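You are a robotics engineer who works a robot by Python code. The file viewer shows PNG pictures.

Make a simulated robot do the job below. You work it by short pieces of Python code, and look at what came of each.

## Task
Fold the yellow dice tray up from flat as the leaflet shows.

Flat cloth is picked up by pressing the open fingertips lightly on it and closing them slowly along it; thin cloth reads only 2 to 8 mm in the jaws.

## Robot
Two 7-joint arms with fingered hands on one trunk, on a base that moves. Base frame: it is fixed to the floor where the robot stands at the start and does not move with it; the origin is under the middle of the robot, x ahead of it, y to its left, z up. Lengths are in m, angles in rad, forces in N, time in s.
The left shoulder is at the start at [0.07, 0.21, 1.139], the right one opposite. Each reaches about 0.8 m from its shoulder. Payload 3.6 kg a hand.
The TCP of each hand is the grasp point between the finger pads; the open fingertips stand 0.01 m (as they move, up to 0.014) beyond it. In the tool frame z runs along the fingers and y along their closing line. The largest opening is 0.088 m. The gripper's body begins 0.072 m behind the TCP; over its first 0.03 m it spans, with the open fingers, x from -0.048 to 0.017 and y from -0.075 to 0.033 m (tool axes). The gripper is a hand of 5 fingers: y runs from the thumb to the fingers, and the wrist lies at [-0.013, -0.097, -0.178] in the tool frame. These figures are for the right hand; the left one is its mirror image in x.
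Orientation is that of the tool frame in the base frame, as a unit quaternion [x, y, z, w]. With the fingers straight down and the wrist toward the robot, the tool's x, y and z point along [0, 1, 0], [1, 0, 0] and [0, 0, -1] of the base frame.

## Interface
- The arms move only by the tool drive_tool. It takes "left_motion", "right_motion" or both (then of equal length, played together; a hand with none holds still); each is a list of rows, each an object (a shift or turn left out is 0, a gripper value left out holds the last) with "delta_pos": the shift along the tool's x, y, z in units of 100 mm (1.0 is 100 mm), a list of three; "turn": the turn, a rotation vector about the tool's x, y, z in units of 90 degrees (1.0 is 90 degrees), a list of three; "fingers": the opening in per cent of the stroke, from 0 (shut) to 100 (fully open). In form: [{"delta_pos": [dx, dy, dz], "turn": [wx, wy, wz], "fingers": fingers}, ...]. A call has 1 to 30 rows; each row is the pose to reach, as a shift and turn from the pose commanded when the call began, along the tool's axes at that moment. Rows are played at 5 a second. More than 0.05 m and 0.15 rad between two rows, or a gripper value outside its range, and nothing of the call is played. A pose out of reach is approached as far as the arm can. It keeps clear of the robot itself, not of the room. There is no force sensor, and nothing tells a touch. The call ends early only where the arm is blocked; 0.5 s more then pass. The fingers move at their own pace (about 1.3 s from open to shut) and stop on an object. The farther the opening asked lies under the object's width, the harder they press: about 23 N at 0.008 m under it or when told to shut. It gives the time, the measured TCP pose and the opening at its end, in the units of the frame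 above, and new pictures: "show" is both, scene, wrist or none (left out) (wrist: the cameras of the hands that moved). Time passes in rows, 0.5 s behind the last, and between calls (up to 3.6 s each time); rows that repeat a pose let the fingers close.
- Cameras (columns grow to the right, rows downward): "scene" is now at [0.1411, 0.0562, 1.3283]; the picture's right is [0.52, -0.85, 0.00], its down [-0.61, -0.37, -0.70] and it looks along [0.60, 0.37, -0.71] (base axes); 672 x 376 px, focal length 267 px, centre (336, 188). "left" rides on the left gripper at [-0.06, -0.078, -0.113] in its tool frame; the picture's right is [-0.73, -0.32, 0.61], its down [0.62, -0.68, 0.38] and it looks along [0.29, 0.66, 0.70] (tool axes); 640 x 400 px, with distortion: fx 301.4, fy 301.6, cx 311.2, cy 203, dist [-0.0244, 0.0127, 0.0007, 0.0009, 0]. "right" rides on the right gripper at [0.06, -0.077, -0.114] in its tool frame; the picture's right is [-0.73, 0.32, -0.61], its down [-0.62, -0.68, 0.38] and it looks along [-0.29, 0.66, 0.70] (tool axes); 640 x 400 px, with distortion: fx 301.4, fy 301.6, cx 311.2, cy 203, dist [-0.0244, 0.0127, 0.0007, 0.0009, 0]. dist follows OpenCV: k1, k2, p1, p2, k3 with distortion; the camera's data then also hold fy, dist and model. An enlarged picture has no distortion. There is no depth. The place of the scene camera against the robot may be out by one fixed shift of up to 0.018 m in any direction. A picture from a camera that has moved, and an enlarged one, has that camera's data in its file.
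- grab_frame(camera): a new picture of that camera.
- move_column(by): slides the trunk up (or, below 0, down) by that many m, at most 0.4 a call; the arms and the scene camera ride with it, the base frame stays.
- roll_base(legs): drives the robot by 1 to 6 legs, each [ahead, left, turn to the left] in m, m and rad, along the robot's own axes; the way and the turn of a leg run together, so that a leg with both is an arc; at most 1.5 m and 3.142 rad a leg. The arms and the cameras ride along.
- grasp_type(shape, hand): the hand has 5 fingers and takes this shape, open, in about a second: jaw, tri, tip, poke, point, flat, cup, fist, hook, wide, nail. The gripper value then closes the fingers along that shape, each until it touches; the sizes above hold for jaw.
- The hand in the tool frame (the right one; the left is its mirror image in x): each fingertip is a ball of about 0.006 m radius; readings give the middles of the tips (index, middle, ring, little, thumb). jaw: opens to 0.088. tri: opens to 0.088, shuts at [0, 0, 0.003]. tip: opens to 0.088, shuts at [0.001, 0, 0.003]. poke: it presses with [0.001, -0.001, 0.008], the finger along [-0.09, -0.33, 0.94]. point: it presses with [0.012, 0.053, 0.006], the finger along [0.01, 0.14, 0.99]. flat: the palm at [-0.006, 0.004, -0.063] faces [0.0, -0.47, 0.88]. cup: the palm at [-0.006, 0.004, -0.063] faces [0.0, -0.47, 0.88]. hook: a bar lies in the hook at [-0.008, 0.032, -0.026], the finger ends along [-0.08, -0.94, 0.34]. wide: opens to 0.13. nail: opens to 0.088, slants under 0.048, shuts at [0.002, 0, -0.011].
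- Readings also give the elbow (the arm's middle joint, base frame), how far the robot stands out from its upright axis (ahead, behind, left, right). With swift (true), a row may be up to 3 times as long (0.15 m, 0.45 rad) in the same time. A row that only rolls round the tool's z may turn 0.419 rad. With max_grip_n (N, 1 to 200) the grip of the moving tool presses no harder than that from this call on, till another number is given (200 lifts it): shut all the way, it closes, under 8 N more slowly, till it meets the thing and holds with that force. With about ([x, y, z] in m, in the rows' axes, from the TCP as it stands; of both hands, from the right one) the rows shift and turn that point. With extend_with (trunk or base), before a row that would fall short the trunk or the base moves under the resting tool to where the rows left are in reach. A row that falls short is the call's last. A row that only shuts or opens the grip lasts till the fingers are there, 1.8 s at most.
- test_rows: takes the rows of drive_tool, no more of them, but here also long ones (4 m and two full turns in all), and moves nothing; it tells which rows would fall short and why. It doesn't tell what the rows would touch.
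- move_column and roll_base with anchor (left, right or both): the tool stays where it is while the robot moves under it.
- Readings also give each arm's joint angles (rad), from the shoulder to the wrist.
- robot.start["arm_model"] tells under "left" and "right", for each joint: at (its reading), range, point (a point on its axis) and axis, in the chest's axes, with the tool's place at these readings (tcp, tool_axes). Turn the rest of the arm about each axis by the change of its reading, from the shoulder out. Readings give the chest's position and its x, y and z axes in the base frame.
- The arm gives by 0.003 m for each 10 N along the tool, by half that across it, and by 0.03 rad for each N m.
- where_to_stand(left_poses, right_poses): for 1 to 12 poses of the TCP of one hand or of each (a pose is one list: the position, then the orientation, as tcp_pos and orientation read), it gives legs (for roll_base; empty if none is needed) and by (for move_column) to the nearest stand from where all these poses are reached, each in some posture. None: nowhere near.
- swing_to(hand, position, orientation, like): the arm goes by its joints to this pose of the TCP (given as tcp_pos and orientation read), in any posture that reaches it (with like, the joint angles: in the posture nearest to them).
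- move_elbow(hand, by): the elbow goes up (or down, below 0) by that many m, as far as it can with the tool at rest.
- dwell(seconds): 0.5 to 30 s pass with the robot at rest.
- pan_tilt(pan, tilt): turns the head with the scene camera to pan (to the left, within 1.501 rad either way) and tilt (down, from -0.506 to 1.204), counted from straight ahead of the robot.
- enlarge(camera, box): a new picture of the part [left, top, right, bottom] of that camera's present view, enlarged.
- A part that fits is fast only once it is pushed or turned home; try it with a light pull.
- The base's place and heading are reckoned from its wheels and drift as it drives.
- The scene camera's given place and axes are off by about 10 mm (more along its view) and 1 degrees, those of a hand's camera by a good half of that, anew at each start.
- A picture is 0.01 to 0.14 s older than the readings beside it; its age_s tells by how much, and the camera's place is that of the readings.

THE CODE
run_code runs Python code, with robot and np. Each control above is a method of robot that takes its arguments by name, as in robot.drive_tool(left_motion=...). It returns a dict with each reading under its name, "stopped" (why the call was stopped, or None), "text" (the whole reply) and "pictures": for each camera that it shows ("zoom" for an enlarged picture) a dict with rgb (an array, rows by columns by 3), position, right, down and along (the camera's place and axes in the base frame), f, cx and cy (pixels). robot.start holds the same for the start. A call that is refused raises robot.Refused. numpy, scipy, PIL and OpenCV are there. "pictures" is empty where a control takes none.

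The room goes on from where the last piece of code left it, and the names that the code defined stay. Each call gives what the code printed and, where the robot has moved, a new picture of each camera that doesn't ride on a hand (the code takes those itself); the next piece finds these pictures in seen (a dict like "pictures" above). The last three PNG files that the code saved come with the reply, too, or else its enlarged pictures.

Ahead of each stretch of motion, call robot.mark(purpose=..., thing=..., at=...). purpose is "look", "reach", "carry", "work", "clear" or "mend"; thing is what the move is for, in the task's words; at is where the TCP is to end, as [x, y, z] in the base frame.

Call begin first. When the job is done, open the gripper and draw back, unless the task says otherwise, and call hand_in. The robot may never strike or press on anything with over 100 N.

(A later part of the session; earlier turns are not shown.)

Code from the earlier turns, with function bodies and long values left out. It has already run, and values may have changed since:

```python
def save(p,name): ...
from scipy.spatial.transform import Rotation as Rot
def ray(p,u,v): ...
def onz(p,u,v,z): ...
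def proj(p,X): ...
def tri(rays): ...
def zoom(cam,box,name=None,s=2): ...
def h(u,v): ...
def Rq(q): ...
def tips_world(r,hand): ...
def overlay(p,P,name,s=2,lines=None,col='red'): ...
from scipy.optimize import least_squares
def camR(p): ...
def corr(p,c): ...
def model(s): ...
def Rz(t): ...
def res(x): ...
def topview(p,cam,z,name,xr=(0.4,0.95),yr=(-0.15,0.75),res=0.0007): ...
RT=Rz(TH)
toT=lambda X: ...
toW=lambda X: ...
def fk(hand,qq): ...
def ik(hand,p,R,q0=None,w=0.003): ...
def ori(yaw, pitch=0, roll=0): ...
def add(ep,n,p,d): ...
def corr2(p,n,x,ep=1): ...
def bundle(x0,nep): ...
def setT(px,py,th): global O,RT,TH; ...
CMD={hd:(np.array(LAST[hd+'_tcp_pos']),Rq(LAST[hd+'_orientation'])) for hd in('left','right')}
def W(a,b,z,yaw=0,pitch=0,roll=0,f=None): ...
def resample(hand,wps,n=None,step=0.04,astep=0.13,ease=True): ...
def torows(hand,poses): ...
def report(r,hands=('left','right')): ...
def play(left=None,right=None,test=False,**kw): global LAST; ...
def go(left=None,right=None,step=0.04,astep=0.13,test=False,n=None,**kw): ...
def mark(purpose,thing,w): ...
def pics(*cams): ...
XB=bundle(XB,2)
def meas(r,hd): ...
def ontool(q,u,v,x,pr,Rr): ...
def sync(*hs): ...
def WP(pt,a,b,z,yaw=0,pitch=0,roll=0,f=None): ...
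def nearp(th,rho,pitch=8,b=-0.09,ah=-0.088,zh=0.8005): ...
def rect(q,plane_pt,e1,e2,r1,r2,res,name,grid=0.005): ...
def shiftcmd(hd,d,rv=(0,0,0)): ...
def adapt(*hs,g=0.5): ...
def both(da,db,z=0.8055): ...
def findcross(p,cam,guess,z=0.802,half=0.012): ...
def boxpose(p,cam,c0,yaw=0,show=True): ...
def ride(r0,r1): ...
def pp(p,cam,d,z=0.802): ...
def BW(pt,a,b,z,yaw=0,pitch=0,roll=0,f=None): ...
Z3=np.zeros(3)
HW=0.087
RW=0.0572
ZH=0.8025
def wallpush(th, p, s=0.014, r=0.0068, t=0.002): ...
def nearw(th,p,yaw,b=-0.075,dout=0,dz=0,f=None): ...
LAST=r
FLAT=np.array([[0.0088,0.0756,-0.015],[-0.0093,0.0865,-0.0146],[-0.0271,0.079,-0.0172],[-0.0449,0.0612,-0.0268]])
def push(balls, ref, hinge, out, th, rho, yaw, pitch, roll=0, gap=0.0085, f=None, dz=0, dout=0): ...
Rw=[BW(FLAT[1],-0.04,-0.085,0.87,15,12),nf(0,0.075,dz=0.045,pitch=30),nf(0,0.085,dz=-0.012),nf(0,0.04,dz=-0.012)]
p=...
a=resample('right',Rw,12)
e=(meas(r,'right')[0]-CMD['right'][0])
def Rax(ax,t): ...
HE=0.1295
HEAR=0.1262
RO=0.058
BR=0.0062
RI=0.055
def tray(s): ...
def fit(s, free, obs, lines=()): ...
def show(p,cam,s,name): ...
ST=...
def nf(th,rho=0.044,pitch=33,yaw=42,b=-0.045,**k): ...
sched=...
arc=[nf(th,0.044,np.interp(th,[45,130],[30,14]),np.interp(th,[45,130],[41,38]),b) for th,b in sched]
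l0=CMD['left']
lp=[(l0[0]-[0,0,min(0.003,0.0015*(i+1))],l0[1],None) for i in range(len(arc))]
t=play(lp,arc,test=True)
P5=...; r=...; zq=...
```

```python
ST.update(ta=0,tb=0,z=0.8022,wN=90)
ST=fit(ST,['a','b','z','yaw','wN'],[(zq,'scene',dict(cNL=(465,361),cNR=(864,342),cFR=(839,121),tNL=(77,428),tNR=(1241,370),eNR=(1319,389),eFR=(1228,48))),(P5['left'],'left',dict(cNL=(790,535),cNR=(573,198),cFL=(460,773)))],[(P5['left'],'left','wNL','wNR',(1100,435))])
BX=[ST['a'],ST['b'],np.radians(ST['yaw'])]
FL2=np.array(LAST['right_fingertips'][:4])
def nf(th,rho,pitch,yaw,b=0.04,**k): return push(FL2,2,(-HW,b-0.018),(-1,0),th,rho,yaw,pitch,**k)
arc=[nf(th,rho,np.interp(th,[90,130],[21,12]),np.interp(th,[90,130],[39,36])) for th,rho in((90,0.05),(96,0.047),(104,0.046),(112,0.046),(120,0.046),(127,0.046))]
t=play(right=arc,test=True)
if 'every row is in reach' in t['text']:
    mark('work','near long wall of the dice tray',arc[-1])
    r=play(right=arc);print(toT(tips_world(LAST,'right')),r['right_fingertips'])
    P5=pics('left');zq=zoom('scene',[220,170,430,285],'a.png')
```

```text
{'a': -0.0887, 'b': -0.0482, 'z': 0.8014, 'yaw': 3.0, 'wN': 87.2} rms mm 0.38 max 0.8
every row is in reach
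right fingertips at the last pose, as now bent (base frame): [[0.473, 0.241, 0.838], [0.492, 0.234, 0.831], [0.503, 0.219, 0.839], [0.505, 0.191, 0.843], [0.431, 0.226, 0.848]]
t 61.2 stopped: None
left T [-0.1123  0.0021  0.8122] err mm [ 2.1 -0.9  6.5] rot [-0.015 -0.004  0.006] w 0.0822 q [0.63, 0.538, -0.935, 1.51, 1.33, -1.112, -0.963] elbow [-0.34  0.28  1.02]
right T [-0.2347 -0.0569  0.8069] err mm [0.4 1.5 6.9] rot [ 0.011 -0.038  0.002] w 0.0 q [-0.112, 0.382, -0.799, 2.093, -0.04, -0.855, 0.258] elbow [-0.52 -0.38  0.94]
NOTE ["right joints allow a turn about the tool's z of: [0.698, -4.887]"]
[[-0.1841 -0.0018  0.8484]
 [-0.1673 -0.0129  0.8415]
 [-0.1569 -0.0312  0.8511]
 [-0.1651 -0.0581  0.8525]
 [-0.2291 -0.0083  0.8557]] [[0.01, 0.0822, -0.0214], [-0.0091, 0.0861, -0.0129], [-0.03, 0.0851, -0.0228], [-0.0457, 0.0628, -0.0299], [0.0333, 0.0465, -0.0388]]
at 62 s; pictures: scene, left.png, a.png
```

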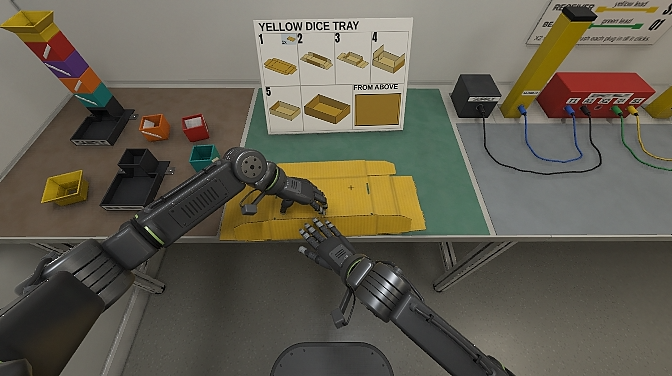

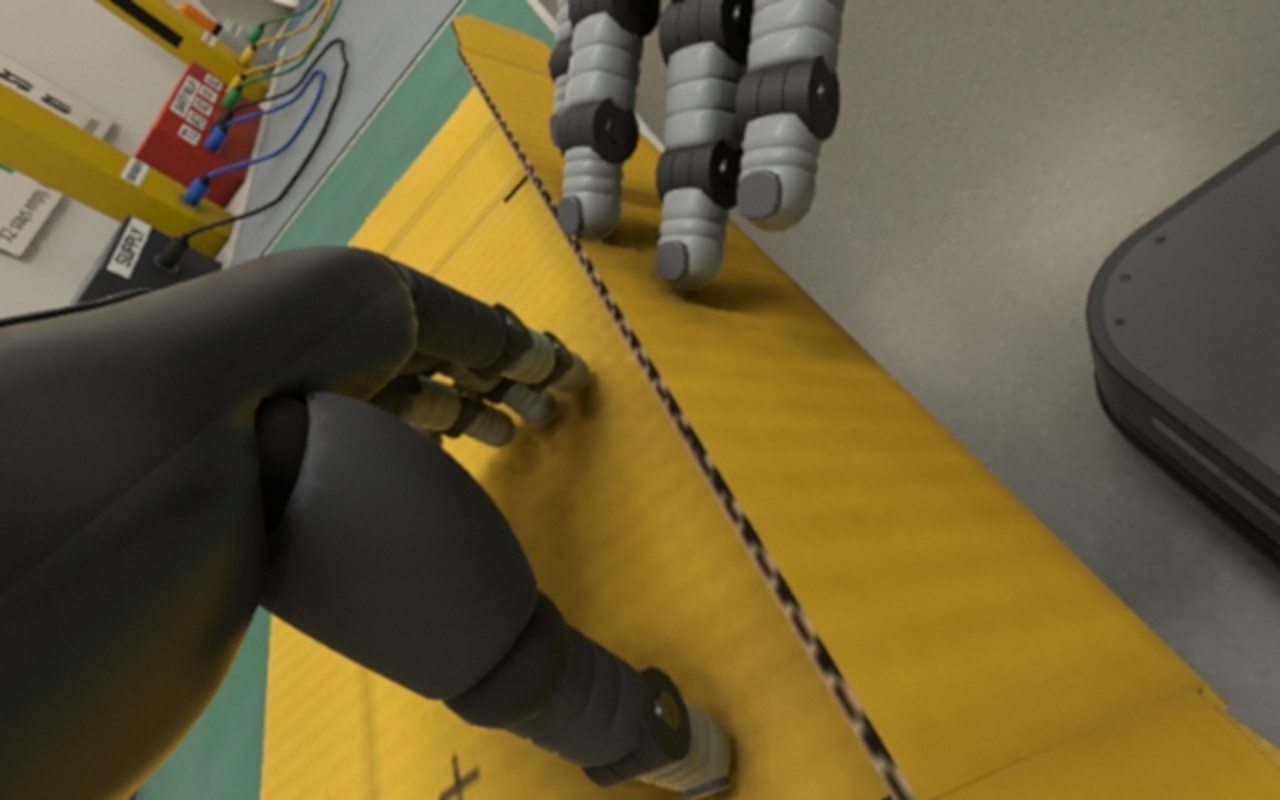

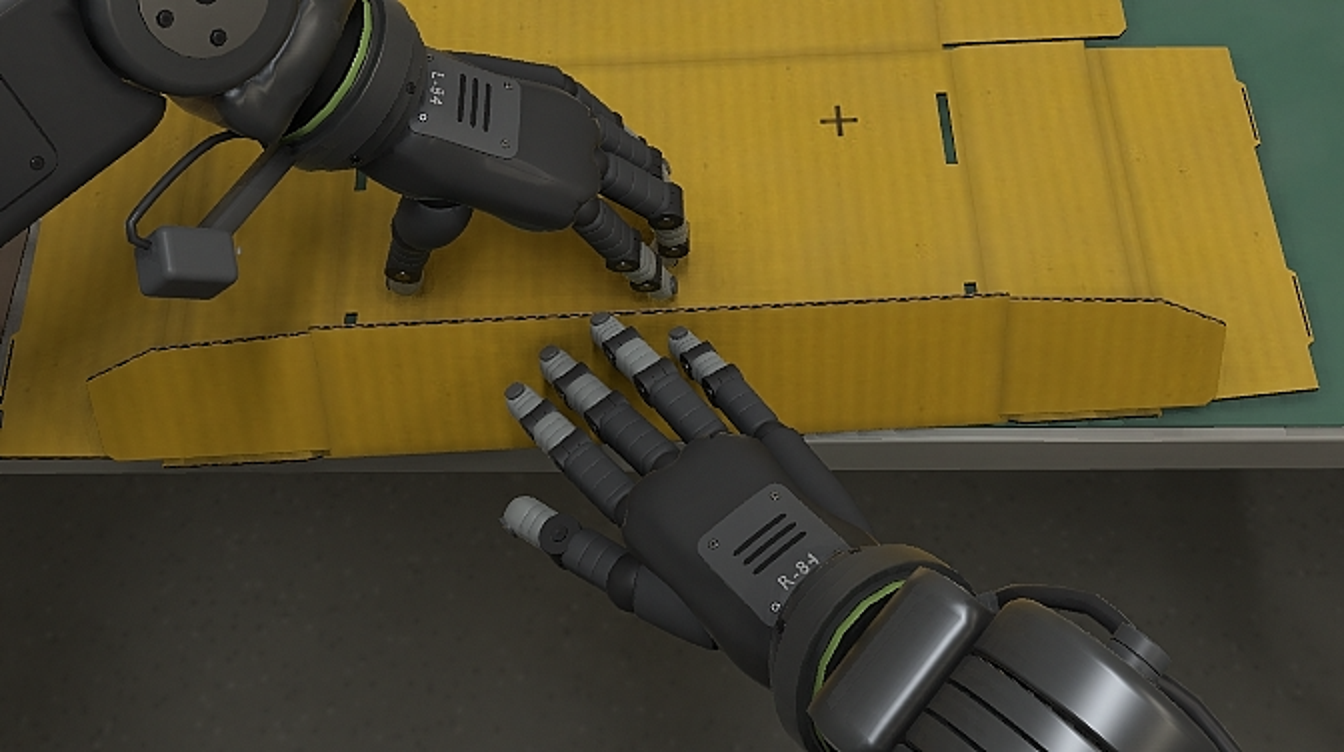

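```python
ST['wN']=118
ST=fit(ST,['a','b','yaw','wN'],[(zq,'scene',dict(cFR=(838,121),tNL=(88,381),tNR=(1226,324),wNL=(309,327),wNR=(1009,293),eNR=(1319,389),eFR=(1228,48))),(P5['left'],'left',dict(cFL=(459,781)))],[(P5['left'],'left','wNL','wNR',(735,527))])
back=[nf(th,0.047,np.interp(th,[60,130],[22,12]),np.interp(th,[90,130],[39,36])) for th in(115,100,85,70)]
mark('clear','near long wall of the dice tray',back[-1])
r=play(right=back);print(toT(tips_world(LAST,'right')),r['right_fingertips'])
P5=pics('left');zq=zoom('scene',[220,170,430,285],'a.png')
```

```text
{'a': -0.0894, 'b': -0.0484, 'yaw': 3.0, 'wN': 119.3} rms mm 0.38 max 0.9
t 63.4 stopped: None
left T [-0.1142  0.0008  0.8111] err mm [ 0.3 -2.2  5.4] rot [-0.009 -0.007  0.006] w 0.0813 q [0.63, 0.536, -0.939, 1.506, 1.325, -1.112, -0.96] elbow [-0.34  0.28  1.01]
right T [-0.2743 -0.0598  0.7995] err mm [-1.6  0.1 11.1] rot [ 0.029 -0.058 -0.002] w 0.0 q [-0.298, 0.447, -0.775, 2.101, -0.171, -0.529, 0.276] elbow [-0.57 -0.4   0.95]
NOTE ["right joints allow a turn about the tool's z of: [0.698, -4.538]"]
[[-0.2322 -0.0075  0.8525]
 [-0.2139 -0.0166  0.847 ]
 [-0.2084 -0.0327  0.8516]
 [-0.2108 -0.0631  0.8533]
 [-0.2773 -0.0166  0.8534]] [[0.01, 0.0822, -0.0214], [-0.0089, 0.0867, -0.013], [-0.0246, 0.0824, -0.0197], [-0.0457, 0.0628, -0.0299], [0.0333, 0.0465, -0.0388]]
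at 64 s; pictures: scene, left.png, a.png
```

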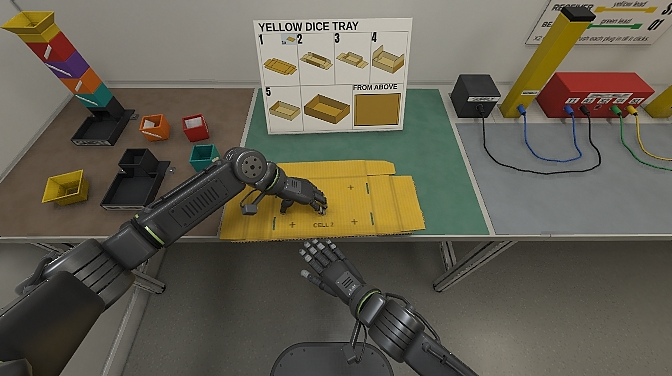

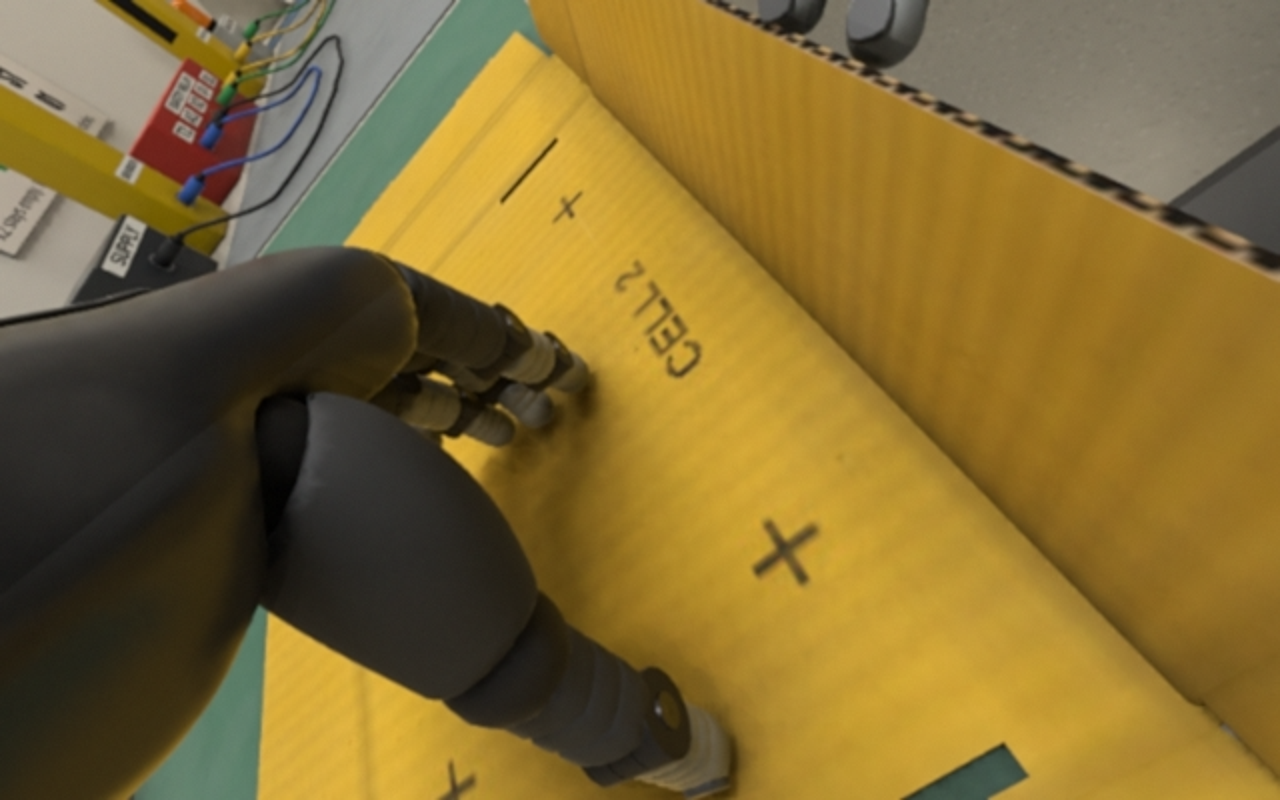

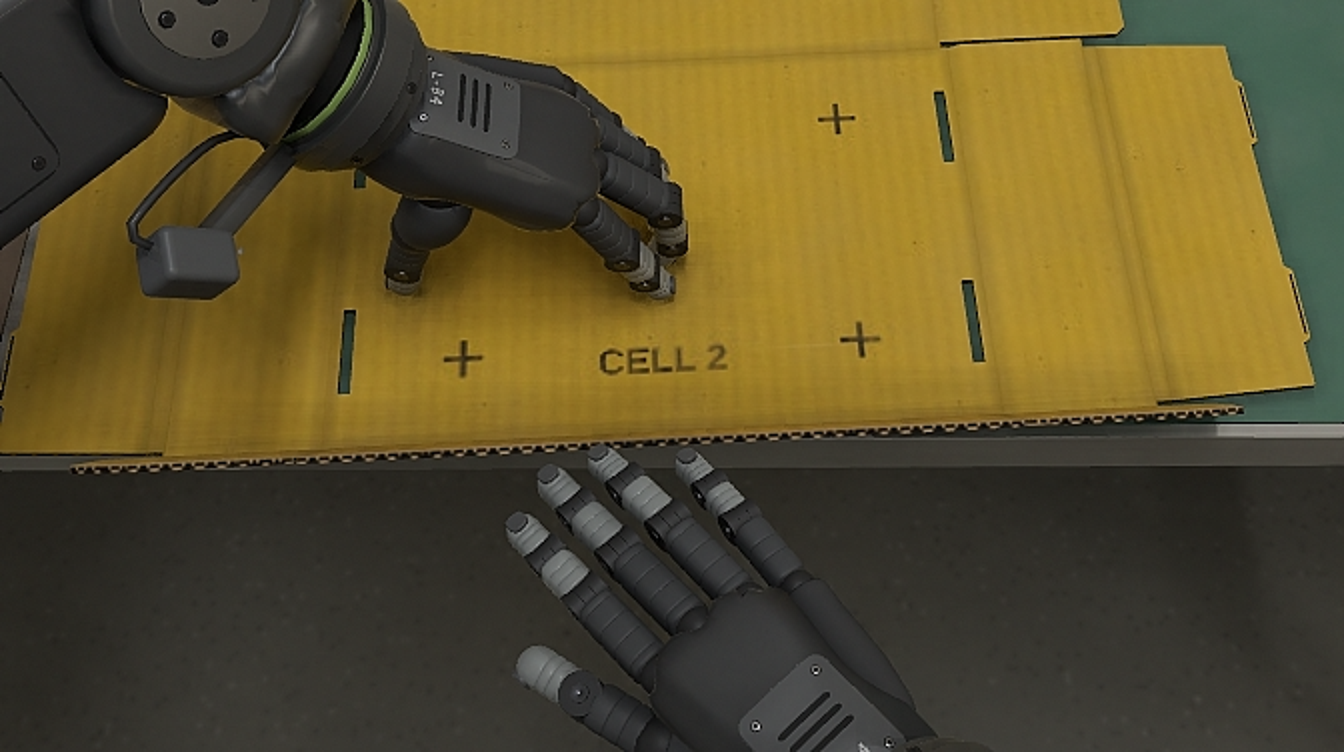

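```python
ST['wN']=66
ST=fit(ST,['a','b','yaw','wN'],[(zq,'scene',dict(cFR=(836,119),cNL=(462,358),cNR=(860,340),tNL=(73,468),tNR=(1243,407),eNR=(1314,386),eFR=(1225,46))),(P5['left'],'left',dict(cNL=(786,552),cNR=(568,207)))],[(P5['left'],'left','wNL','wNR',(1000,151))])
p0,R0c=CMD['right']
back=[(p0+RT@np.array([-d,-d*0.3,-d*0.2]),R0c,None) for d in(0.012,0.025)]
r=play(right=back);print(toT(tips_world(LAST,'right')),r['right_fingertips'])
P5=pics('left');zq=zoom('scene',[220,170,430,285],'a.png')
```

```text
{'a': -0.0892, 'b': -0.0481, 'yaw': 3.0, 'wN': 65.2} rms mm 0.49 max 1.3
t 66.4 stopped: None
left T [-0.1131  0.0017  0.8113] err mm [ 1.3 -1.4  5.6] rot [-0.011 -0.002  0.002] w 0.0819 q [0.63, 0.538, -0.937, 1.508, 1.33, -1.115, -0.963] elbow [-0.34  0.27  1.02]
right T [-0.2966 -0.0661  0.7821] err mm [ 1.1  1.2 -1.3] rot [-0.004  0.     0.005] w 0.0 q [-0.347, 0.469, -0.78, 2.108, -0.173, -0.548, 0.278] elbow [-0.59 -0.4   0.95]
NOTE ["right joints allow a turn about the tool's z of: [0.524, -4.363]"]
[[-0.2519 -0.0118  0.8308]
 [-0.2339 -0.021   0.8246]
 [-0.2273 -0.0388  0.8278]
 [-0.2301 -0.0673  0.8322]
 [-0.2968 -0.0212  0.8346]] [[0.01, 0.0822, -0.0214], [-0.0089, 0.0867, -0.013], [-0.0265, 0.0812, -0.0185], [-0.0457, 0.0628, -0.0299], [0.0333, 0.0465, -0.0388]]
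at 67 s; pictures: scene, left.png, a.png
```

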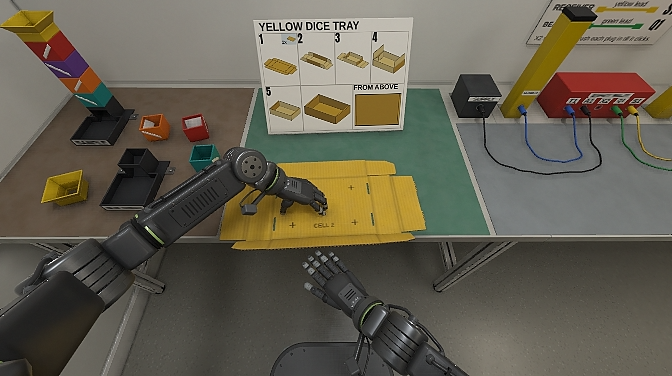

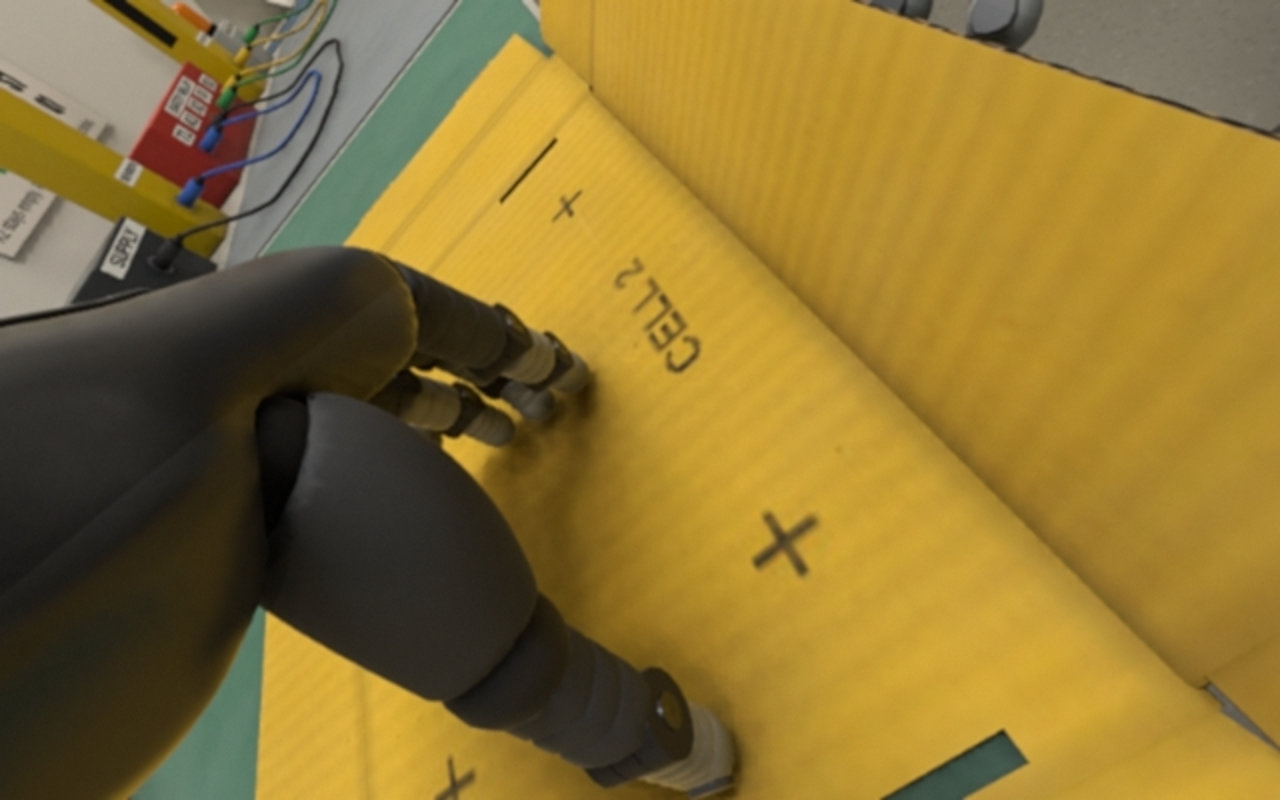

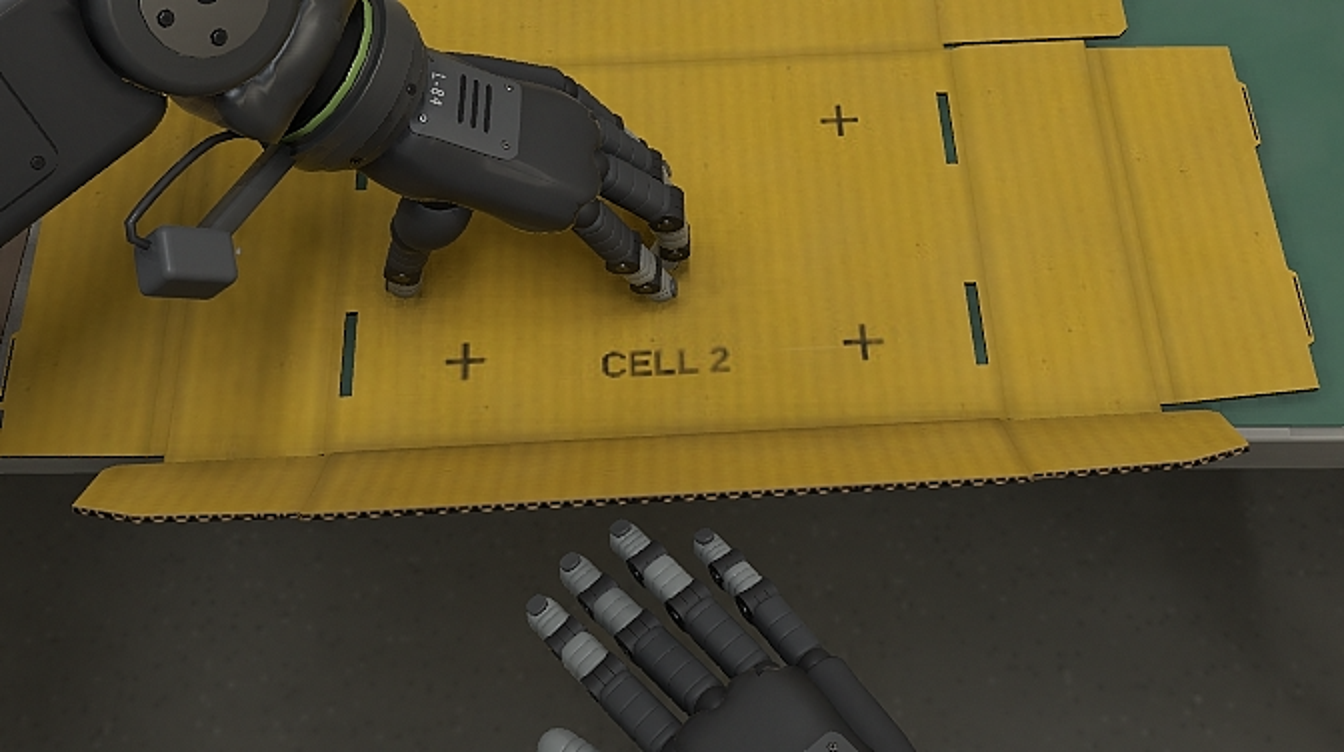

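```python
ST['wN']=47
ST=fit(ST,['a','b','yaw','wN'],[(zq,'scene',dict(cFR=(839,120),cNL=(465,361),cNR=(863,342),tNL=(73,508),tNR=(1248,446),eNR=(1319,389),eFR=(1228,48))),(P5['left'],'left',dict(cNL=(786,544),cNR=(568,205)))],[(P5['left'],'left','wNL','wNR',(1100,84))])
def edge_row(p,u=550,v0=10,v1=150):
    c=p['rgb'][v0:v1,u-3:u+4].astype(float).mean(1);y=(c[:,0]-c[:,2]);return v0+int(np.argmax(y>70))
print(edge_row(P5['left']))
p=robot.grab_frame(camera='left');print(p['t'],edge_row(p['pictures']['left']))
```

```text
{'a': -0.0891, 'b': -0.048, 'yaw': 3.0, 'wN': 46.3} rms mm 0.43 max 0.9
41
Traceback (most recent call last):
  File "code46", line 6, in <module>
    p=robot.grab_frame(camera='left');print(p['t'],edge_row(p['pictures']['left']))
                                            ~^^^^^
KeyError: 't'
at 69 s; pictures: none, as the robot has not moved
```

```python
p=robot.grab_frame(camera='left')['pictures']['left'];print(edge_row(p))
zq2=zoom('scene',[220,170,430,285]);show(zq2,'scene',ST,'a.png')
```

```text
44
at 71 s; pictures: a.png
```

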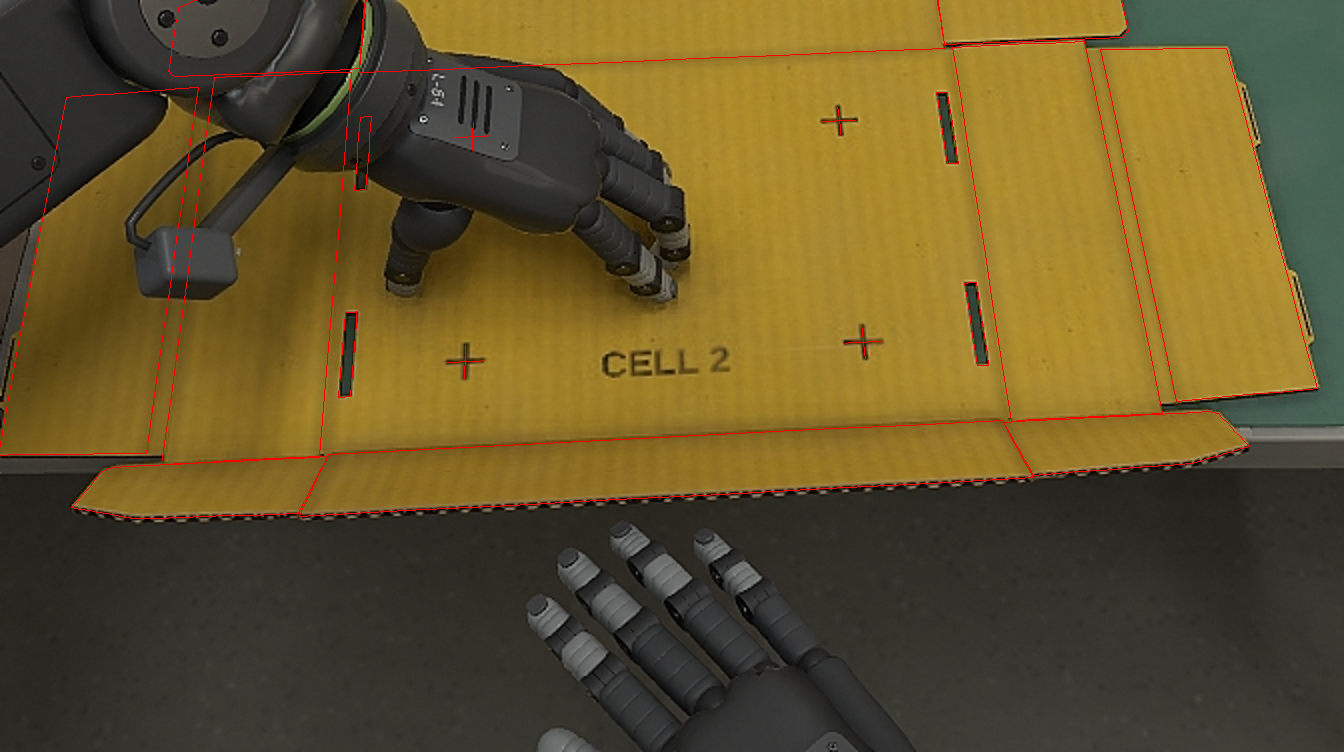

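```python
BX=[ST['a'],ST['b'],np.radians(ST['yaw'])]
adapt('right',g=0.5)
FL2=np.array(LAST['right_fingertips'][:4])
def nf(th,rho,pitch,yaw,b=0.03,**k): return push(FL2,1,(-HW,b),(-1,0),th,rho,yaw,pitch,**k)
lp=[BW(Z3,-0.024,0.05,0.814,-91.5),BW(Z3,-0.005,0.048,0.819,-90.5),BW(Z3,0.012,0.045,0.815,-90),BW(Z3,0.012,0.045,0.8055,-90)]
rp=resample('right',[nf(40,0.04,25,36)],4)
arc=[nf(th,0.04,np.interp(th,[50,100,170],[25,17,2]),np.interp(th,[50,170],[36,30])) for th in(52,68,85,102,118,133,147,159,168,174)]
t=play(lp+[lp[-1]]*len(arc),rp+arc,test=True)
if 'every row is in reach' in t['text']:
    mark('work','near long wall of the dice tray',arc[-1])
    r=play(lp+[lp[-1]]*len(arc),rp+arc);print(toT(tips_world(LAST,'right')),r['right_fingertips'])
    P5=pics('left');zq=zoom('scene',[220,150,430,265],'a.png')
```

```text
every row is in reach
left fingertips at the last pose, as now bent (base frame): [[0.585, 0.217, 0.802], [0.598, 0.219, 0.801], [0.612, 0.223, 0.804], [0.624, 0.229, 0.82], [0.562, 0.313, 0.804]]
right fingertips at the last pose, as now bent (base frame): [[0.503, 0.243, 0.824], [0.52, 0.233, 0.816], [0.53, 0.217, 0.823], [0.53, 0.19, 0.832], [0.461, 0.234, 0.84]]
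t 74.6 stopped: None
left T [-0.0762 -0.0053  0.8112] err mm [ 3.3 -2.8  5.7] rot [-0.011 -0.007  0.006] w 0.0817 q [0.7, 0.45, -0.929, 1.335, 1.337, -1.122, -1.007] elbow [-0.32  0.25  1.02]
right T [-0.2211 -0.0607  0.8058] err mm [-5.2 -0.7  6.7] rot [ 0.015 -0.037  0.008] w 0.0 q [-0.051, 0.239, -0.747, 2.049, -0.023, -1.147, 0.236] elbow [-0.51 -0.34  0.92]
NOTE ["left joints allow a turn about the tool's z of: [0.873, -1.745]", "right joints allow a turn about the tool's z of: [0.698, -4.189]"]
[[-0.1596 -0.0079  0.8331]
 [-0.1443 -0.0189  0.8287]
 [-0.137  -0.0381  0.835 ]
 [-0.1456 -0.0653  0.8406]
 [-0.2033 -0.0087  0.8477]] [[0.01, 0.0822, -0.0214], [-0.0076, 0.0885, -0.0164], [-0.0277, 0.0845, -0.0228], [-0.0457, 0.0628, -0.0299], [0.0333, 0.0465, -0.0388]]
at 75 s; pictures: scene, left.png, a.png
```

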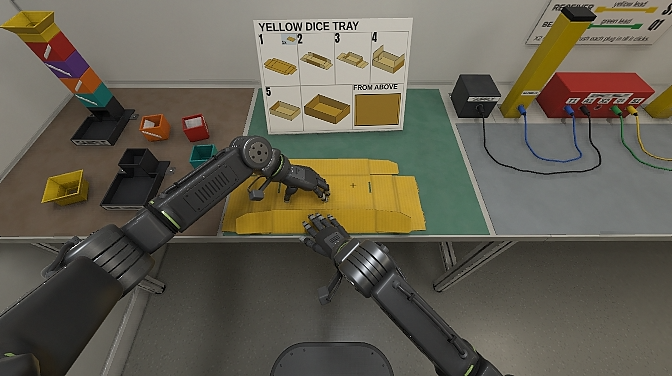

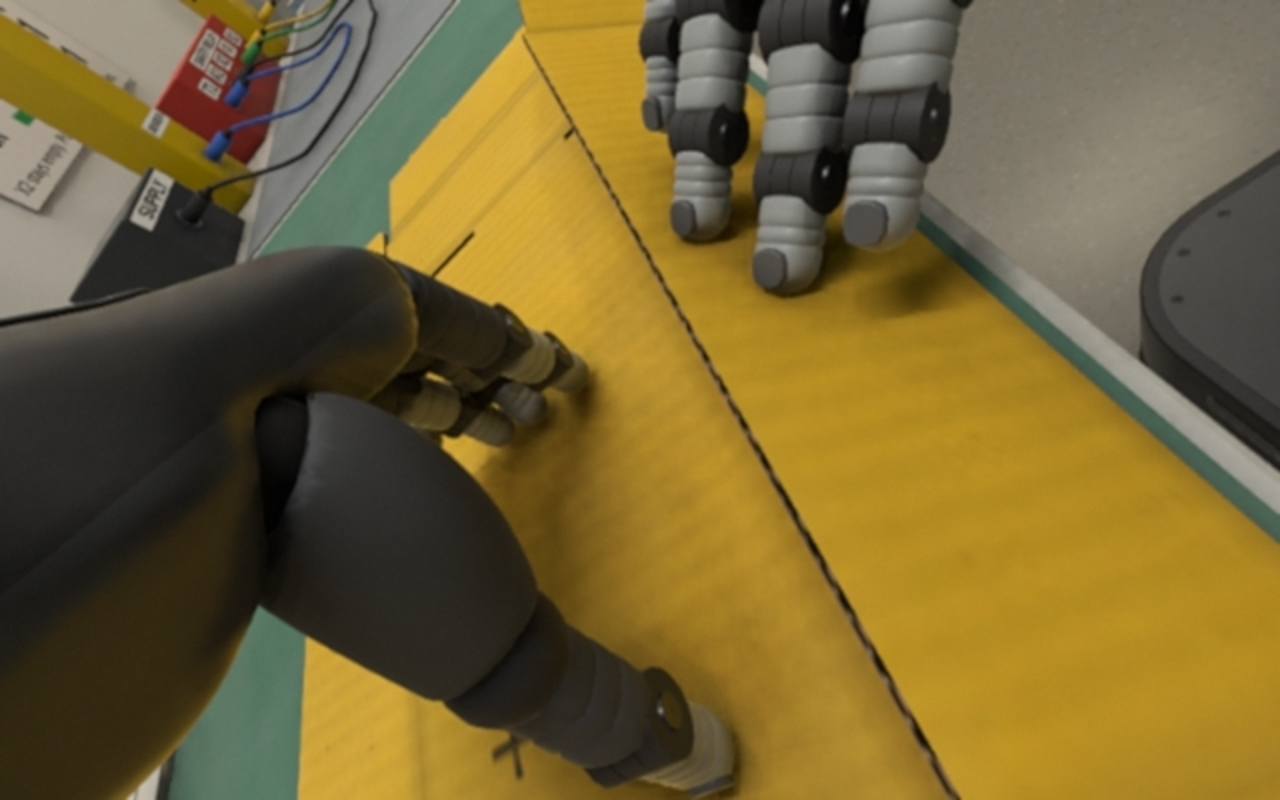

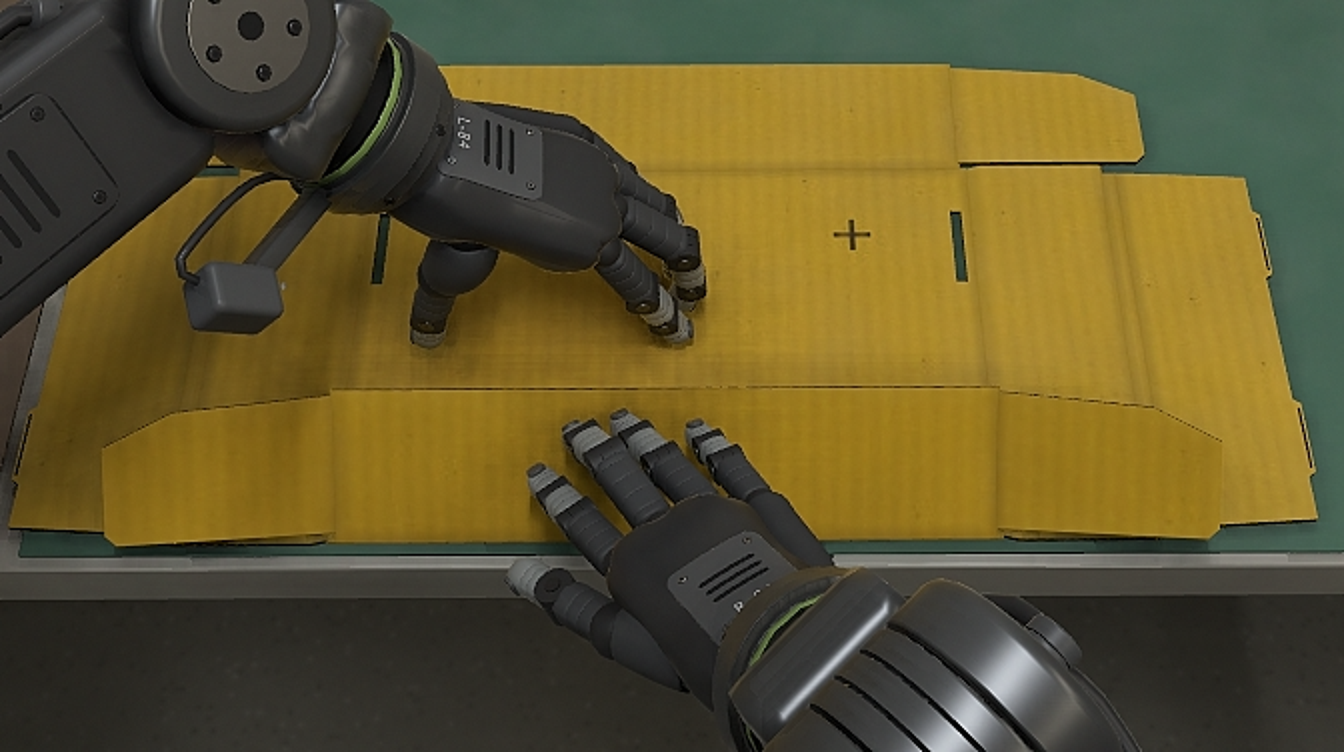

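```python
ST['wN']=145
ST=fit(ST,['a','b','yaw','wN'],[(zq,'scene',dict(cFR=(852,234),tNL=(103,447),tNR=(1222,439),wNL=(331,389),wNR=(999,387),eNR=(1317,519),eFR=(1246,178),wFR=(949,65))),(P5['left'],'left',dict(cFL=(515,748)))],[(P5['left'],'left','wNL','wNR',(800,527))])
BX=[ST['a'],ST['b'],np.radians(ST['yaw'])]
def toB(X): return (toT(X)-[BX[0],BX[1],0])@Rz(BX[2])
tb=toB(tips_world(LAST,'right'));print(tb)
for t_ in tb[:4]:
    d=np.array([t_[0]+HW,t_[2]-ZH]);T=np.radians(ST['wN']);print('rho',d@[-np.cos(T),np.sin(T)],'n',d@[-np.sin(T),-np.cos(T)])
show(zq,'scene',ST,'a.png')
```

```text
{'a': -0.0786, 'b': -0.0516, 'yaw': 0.2, 'wN': 136.7} rms mm 1.27 max 2.5
[[-0.0808  0.044   0.8331]
 [-0.0656  0.0329  0.8287]
 [-0.0583  0.0137  0.835 ]
 [-0.0671 -0.0135  0.8406]
 [-0.1245  0.0434  0.8477]]
rho 0.025534412368565476 n 0.01803786452980258
rho 0.03359098598709484 n 0.004399252886025815
rho 0.04313598751210302 n 0.00396188313345221
rho 0.04063917742821878 n 0.014021725248408074
at 75 s; pictures: a.png
```

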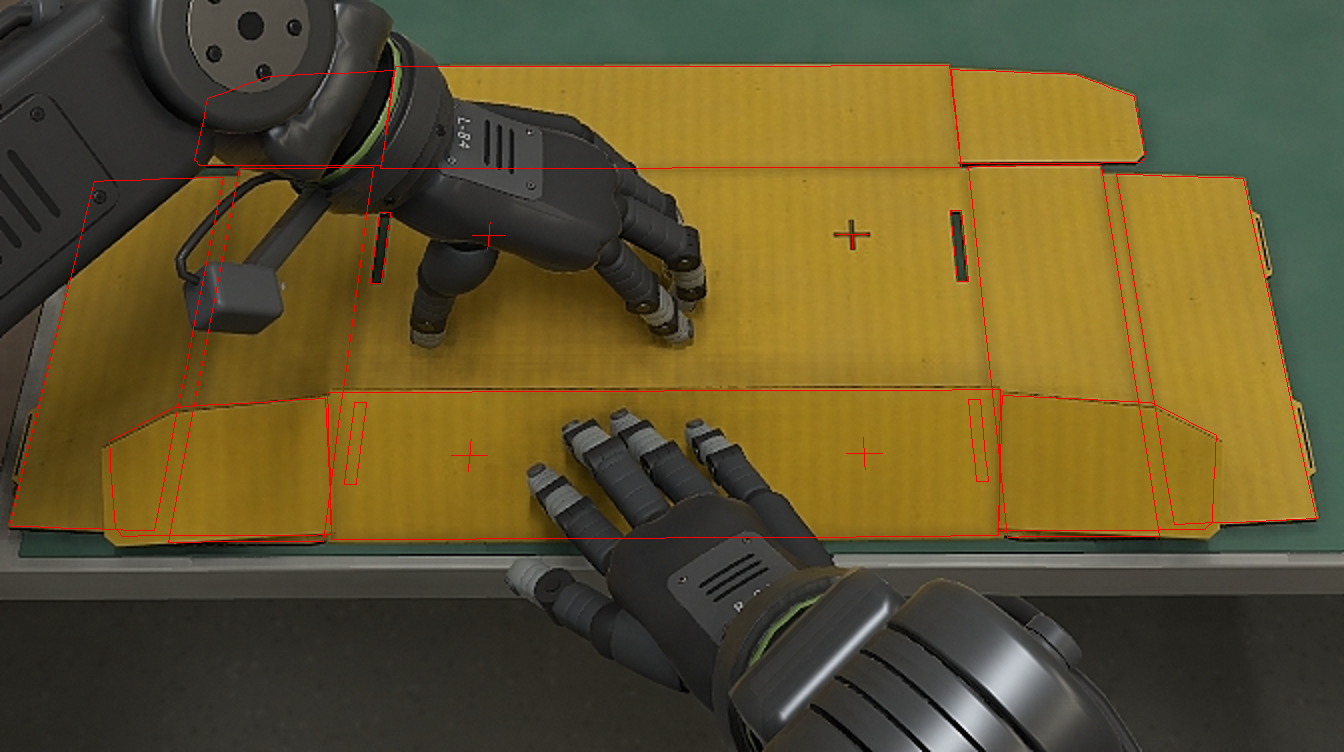

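```python
p0,R0c=CMD['right']
rp=[(p0+RT@np.array([da,0,dz])/1000,R0c,None) for da,dz in((5,-1),(10,-4),(15,-8),(18,-13),(19,-17))]
mark('work','near long wall of the dice tray',rp[-1])
r=play(right=rp);print(toB(tips_world(LAST,'right')),r['right_fingertips'])
P5=pics('left','right');zq=zoom('scene',[220,150,430,265],'a.png')
```

```text
t 76.8 stopped: None
left T [-0.0793 -0.0038  0.8115] err mm [ 0.2 -1.4  6. ] rot [-0.011 -0.013  0.006] w 0.0816 q [0.698, 0.45, -0.927, 1.337, 1.337, -1.121, -1.009] elbow [-0.31  0.25  1.02]
right T [-0.2019 -0.0572  0.7946] err mm [-5.   2.8 12.5] rot [ 0.027 -0.079  0.013] w 0.0 q [-0.024, 0.234, -0.738, 1.969, -0.014, -1.049, 0.223] elbow [-0.5  -0.33  0.93]
NOTE ["right joints allow a turn about the tool's z of: [0.698, -4.014]"]
[[-0.0631  0.0474  0.8251]
 [-0.0431  0.0387  0.8264]
 [-0.0414  0.0209  0.8294]
 [-0.0494 -0.0101  0.8325]
 [-0.1074  0.0464  0.8378]] [[0.01, 0.0822, -0.0214], [-0.0083, 0.0941, -0.0209], [-0.0241, 0.0861, -0.0245], [-0.0457, 0.0628, -0.0299], [0.0333, 0.0465, -0.0388]]
at 78 s; pictures: scene, left.png, right.png, a.png
```

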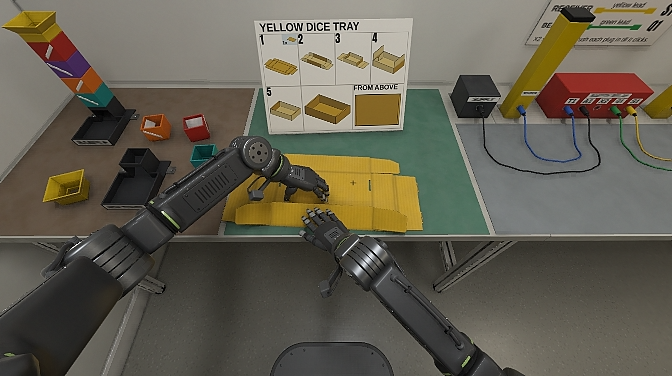

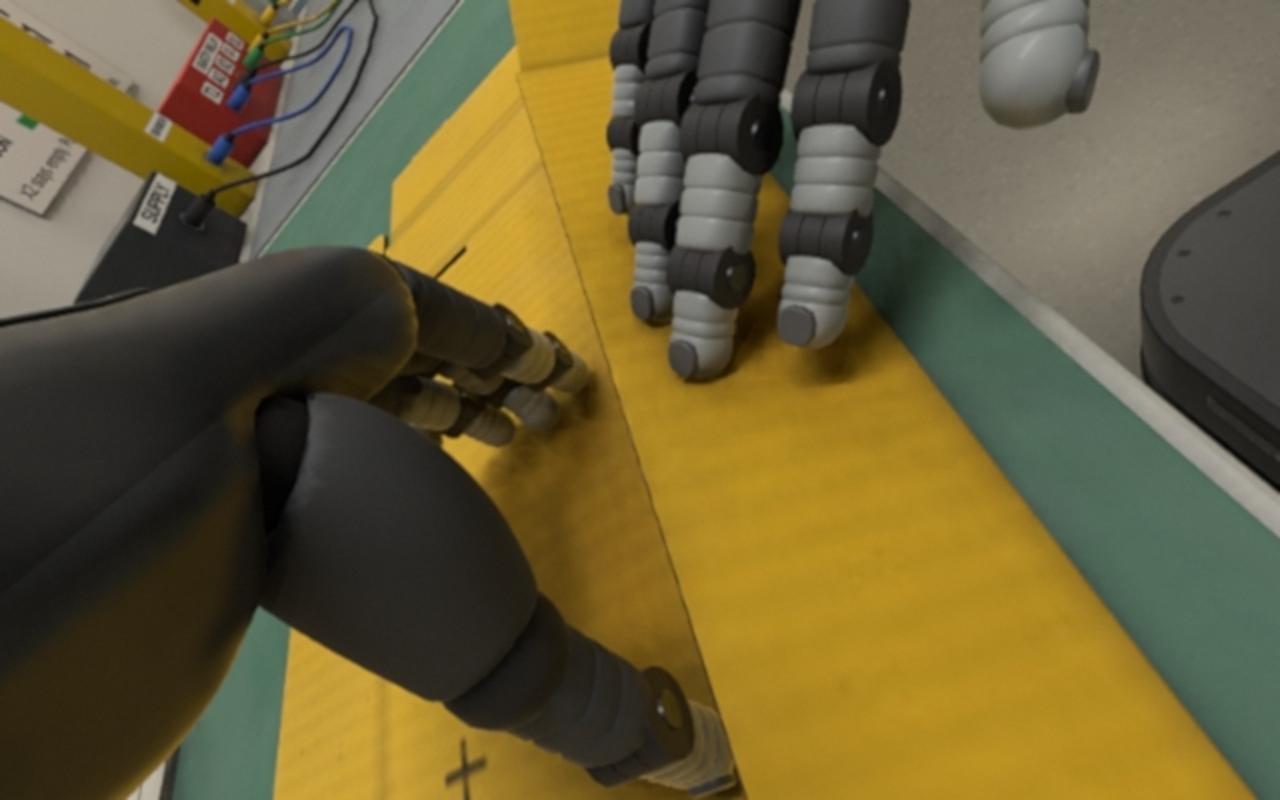

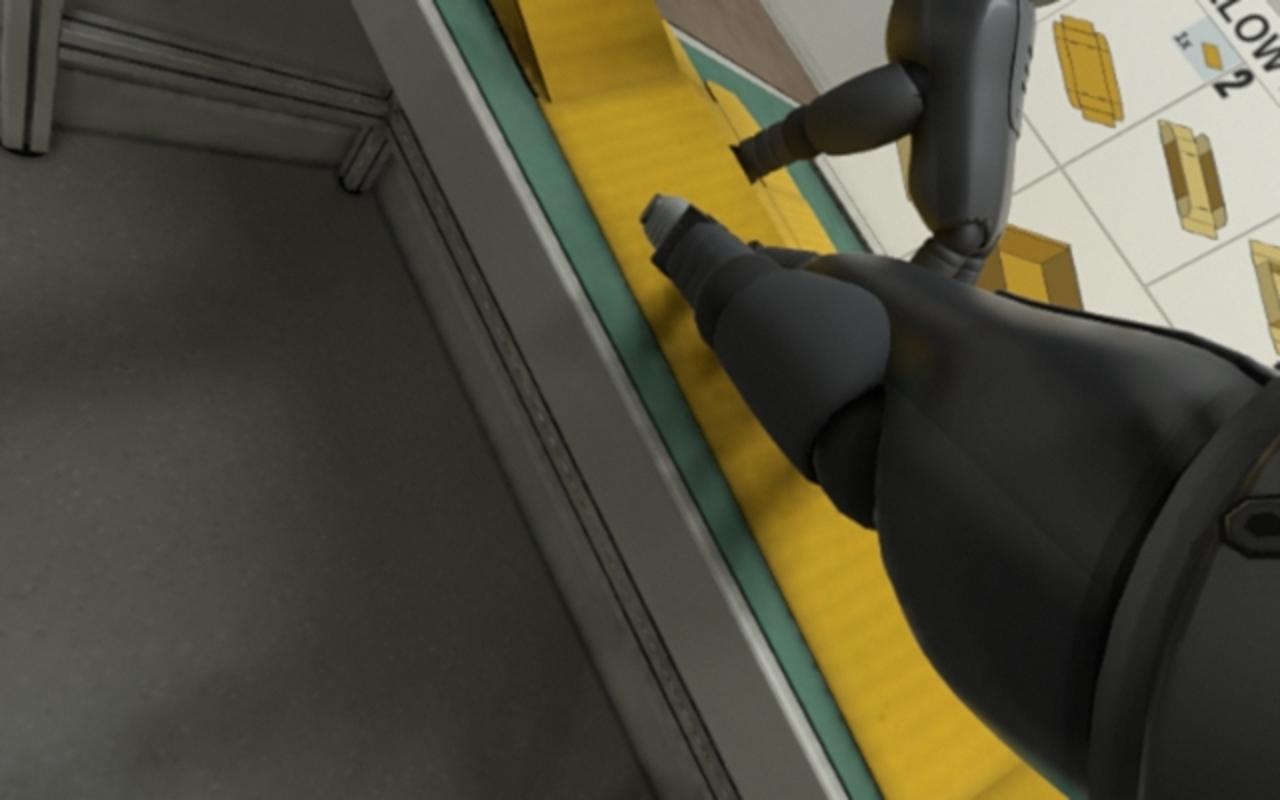

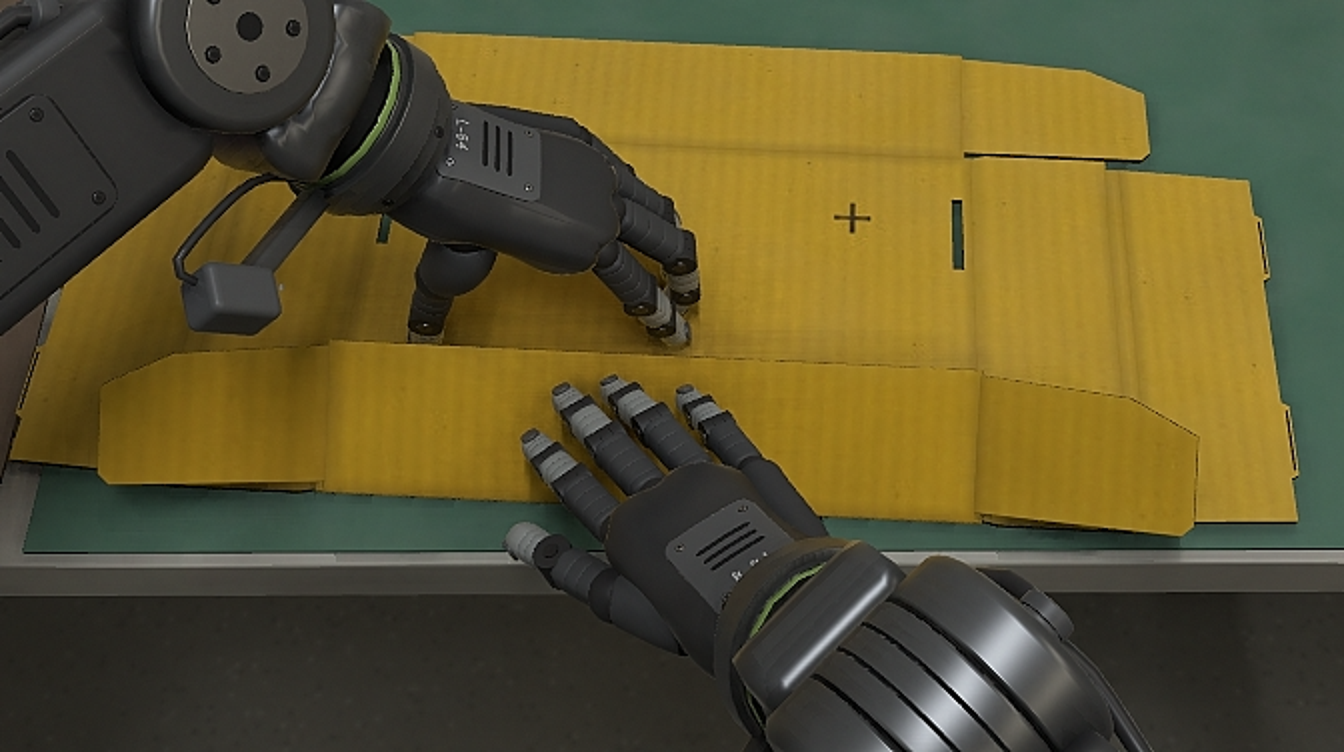

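```python
ST.update(wN=148,eNL=-10,eNR=-10)
ST=fit(ST,['a','b','yaw','wN','eNL','eNR'],[(zq,'scene',dict(cFR=(852,217),tNL=(100,385),tNR=(1198,435),wNL=(330,341),wNR=(982,369),eNR=(1298,522),eFR=(1250,181),wFR=(961,56),wFL=(414,33))),(P5['left'],'left',dict(cFL=(465,771)))],[(P5['left'],'left','wNL','wNR',(650,497))])
BX=[ST['a'],ST['b'],np.radians(ST['yaw'])];print(toB(tips_world(LAST,'right')))
FL2=np.array([[0.01,0.0822,-0.0214],[-0.0089,0.0867,-0.013],[-0.0265,0.0812,-0.0185],[-0.0457,0.0628,-0.0299]])
back=[nf(th,0.036,np.interp(th,[50,100,170],[22,15,2]),np.interp(th,[50,170],[38,33])) for th in(165,145,125,105,85,65,48)]
mark('clear','near long wall of the dice tray',back[-1])
r=play(right=back);print(toB(tips_world(LAST,'right')),r['right_fingertips'])
P5=pics('left');zq=zoom('scene',[220,150,430,265],'a.png')
```

```text
{'a': -0.066, 'b': -0.0482, 'yaw': -3.1, 'wN': 146.5, 'eNL': -24.6, 'eNR': -22.1} rms mm 0.61 max 1.8
[[-0.0781  0.0396  0.8251]
 [-0.0577  0.032   0.8264]
 [-0.0549  0.0144  0.8294]
 [-0.0611 -0.0171  0.8325]
 [-0.1223  0.036   0.8378]]
t 80.8 stopped: None
left T [-0.0769 -0.0022  0.8126] err mm [2.6 0.2 7.1] rot [-0.021 -0.006 -0.004] w 0.082 q [0.698, 0.456, -0.925, 1.344, 1.347, -1.129, -1.016] elbow [-0.31  0.25  1.02]
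right T [-0.2536 -0.0481  0.7754] err mm [-0.5 -0.5  0.3] rot [-0.009  0.002 -0.001] w 0.0 q [-0.278, 0.326, -0.766, 1.988, -0.311, -0.574, 0.4] elbow [-0.58 -0.36  0.94]
NOTE ["right joints allow a turn about the tool's z of: [0.524, -1.745]"]
[[-0.1395  0.0402  0.8255]
 [-0.1222  0.0295  0.8206]
 [-0.1159  0.0106  0.8245]
 [-0.122  -0.0167  0.8266]
 [-0.1851  0.0343  0.8284]] [[0.01, 0.0822, -0.0214], [-0.0091, 0.0869, -0.0141], [-0.0279, 0.0822, -0.0201], [-0.0457, 0.0628, -0.0299], [0.0333, 0.0465, -0.0388]]
at 81 s; pictures: scene, left.png, a.png
```

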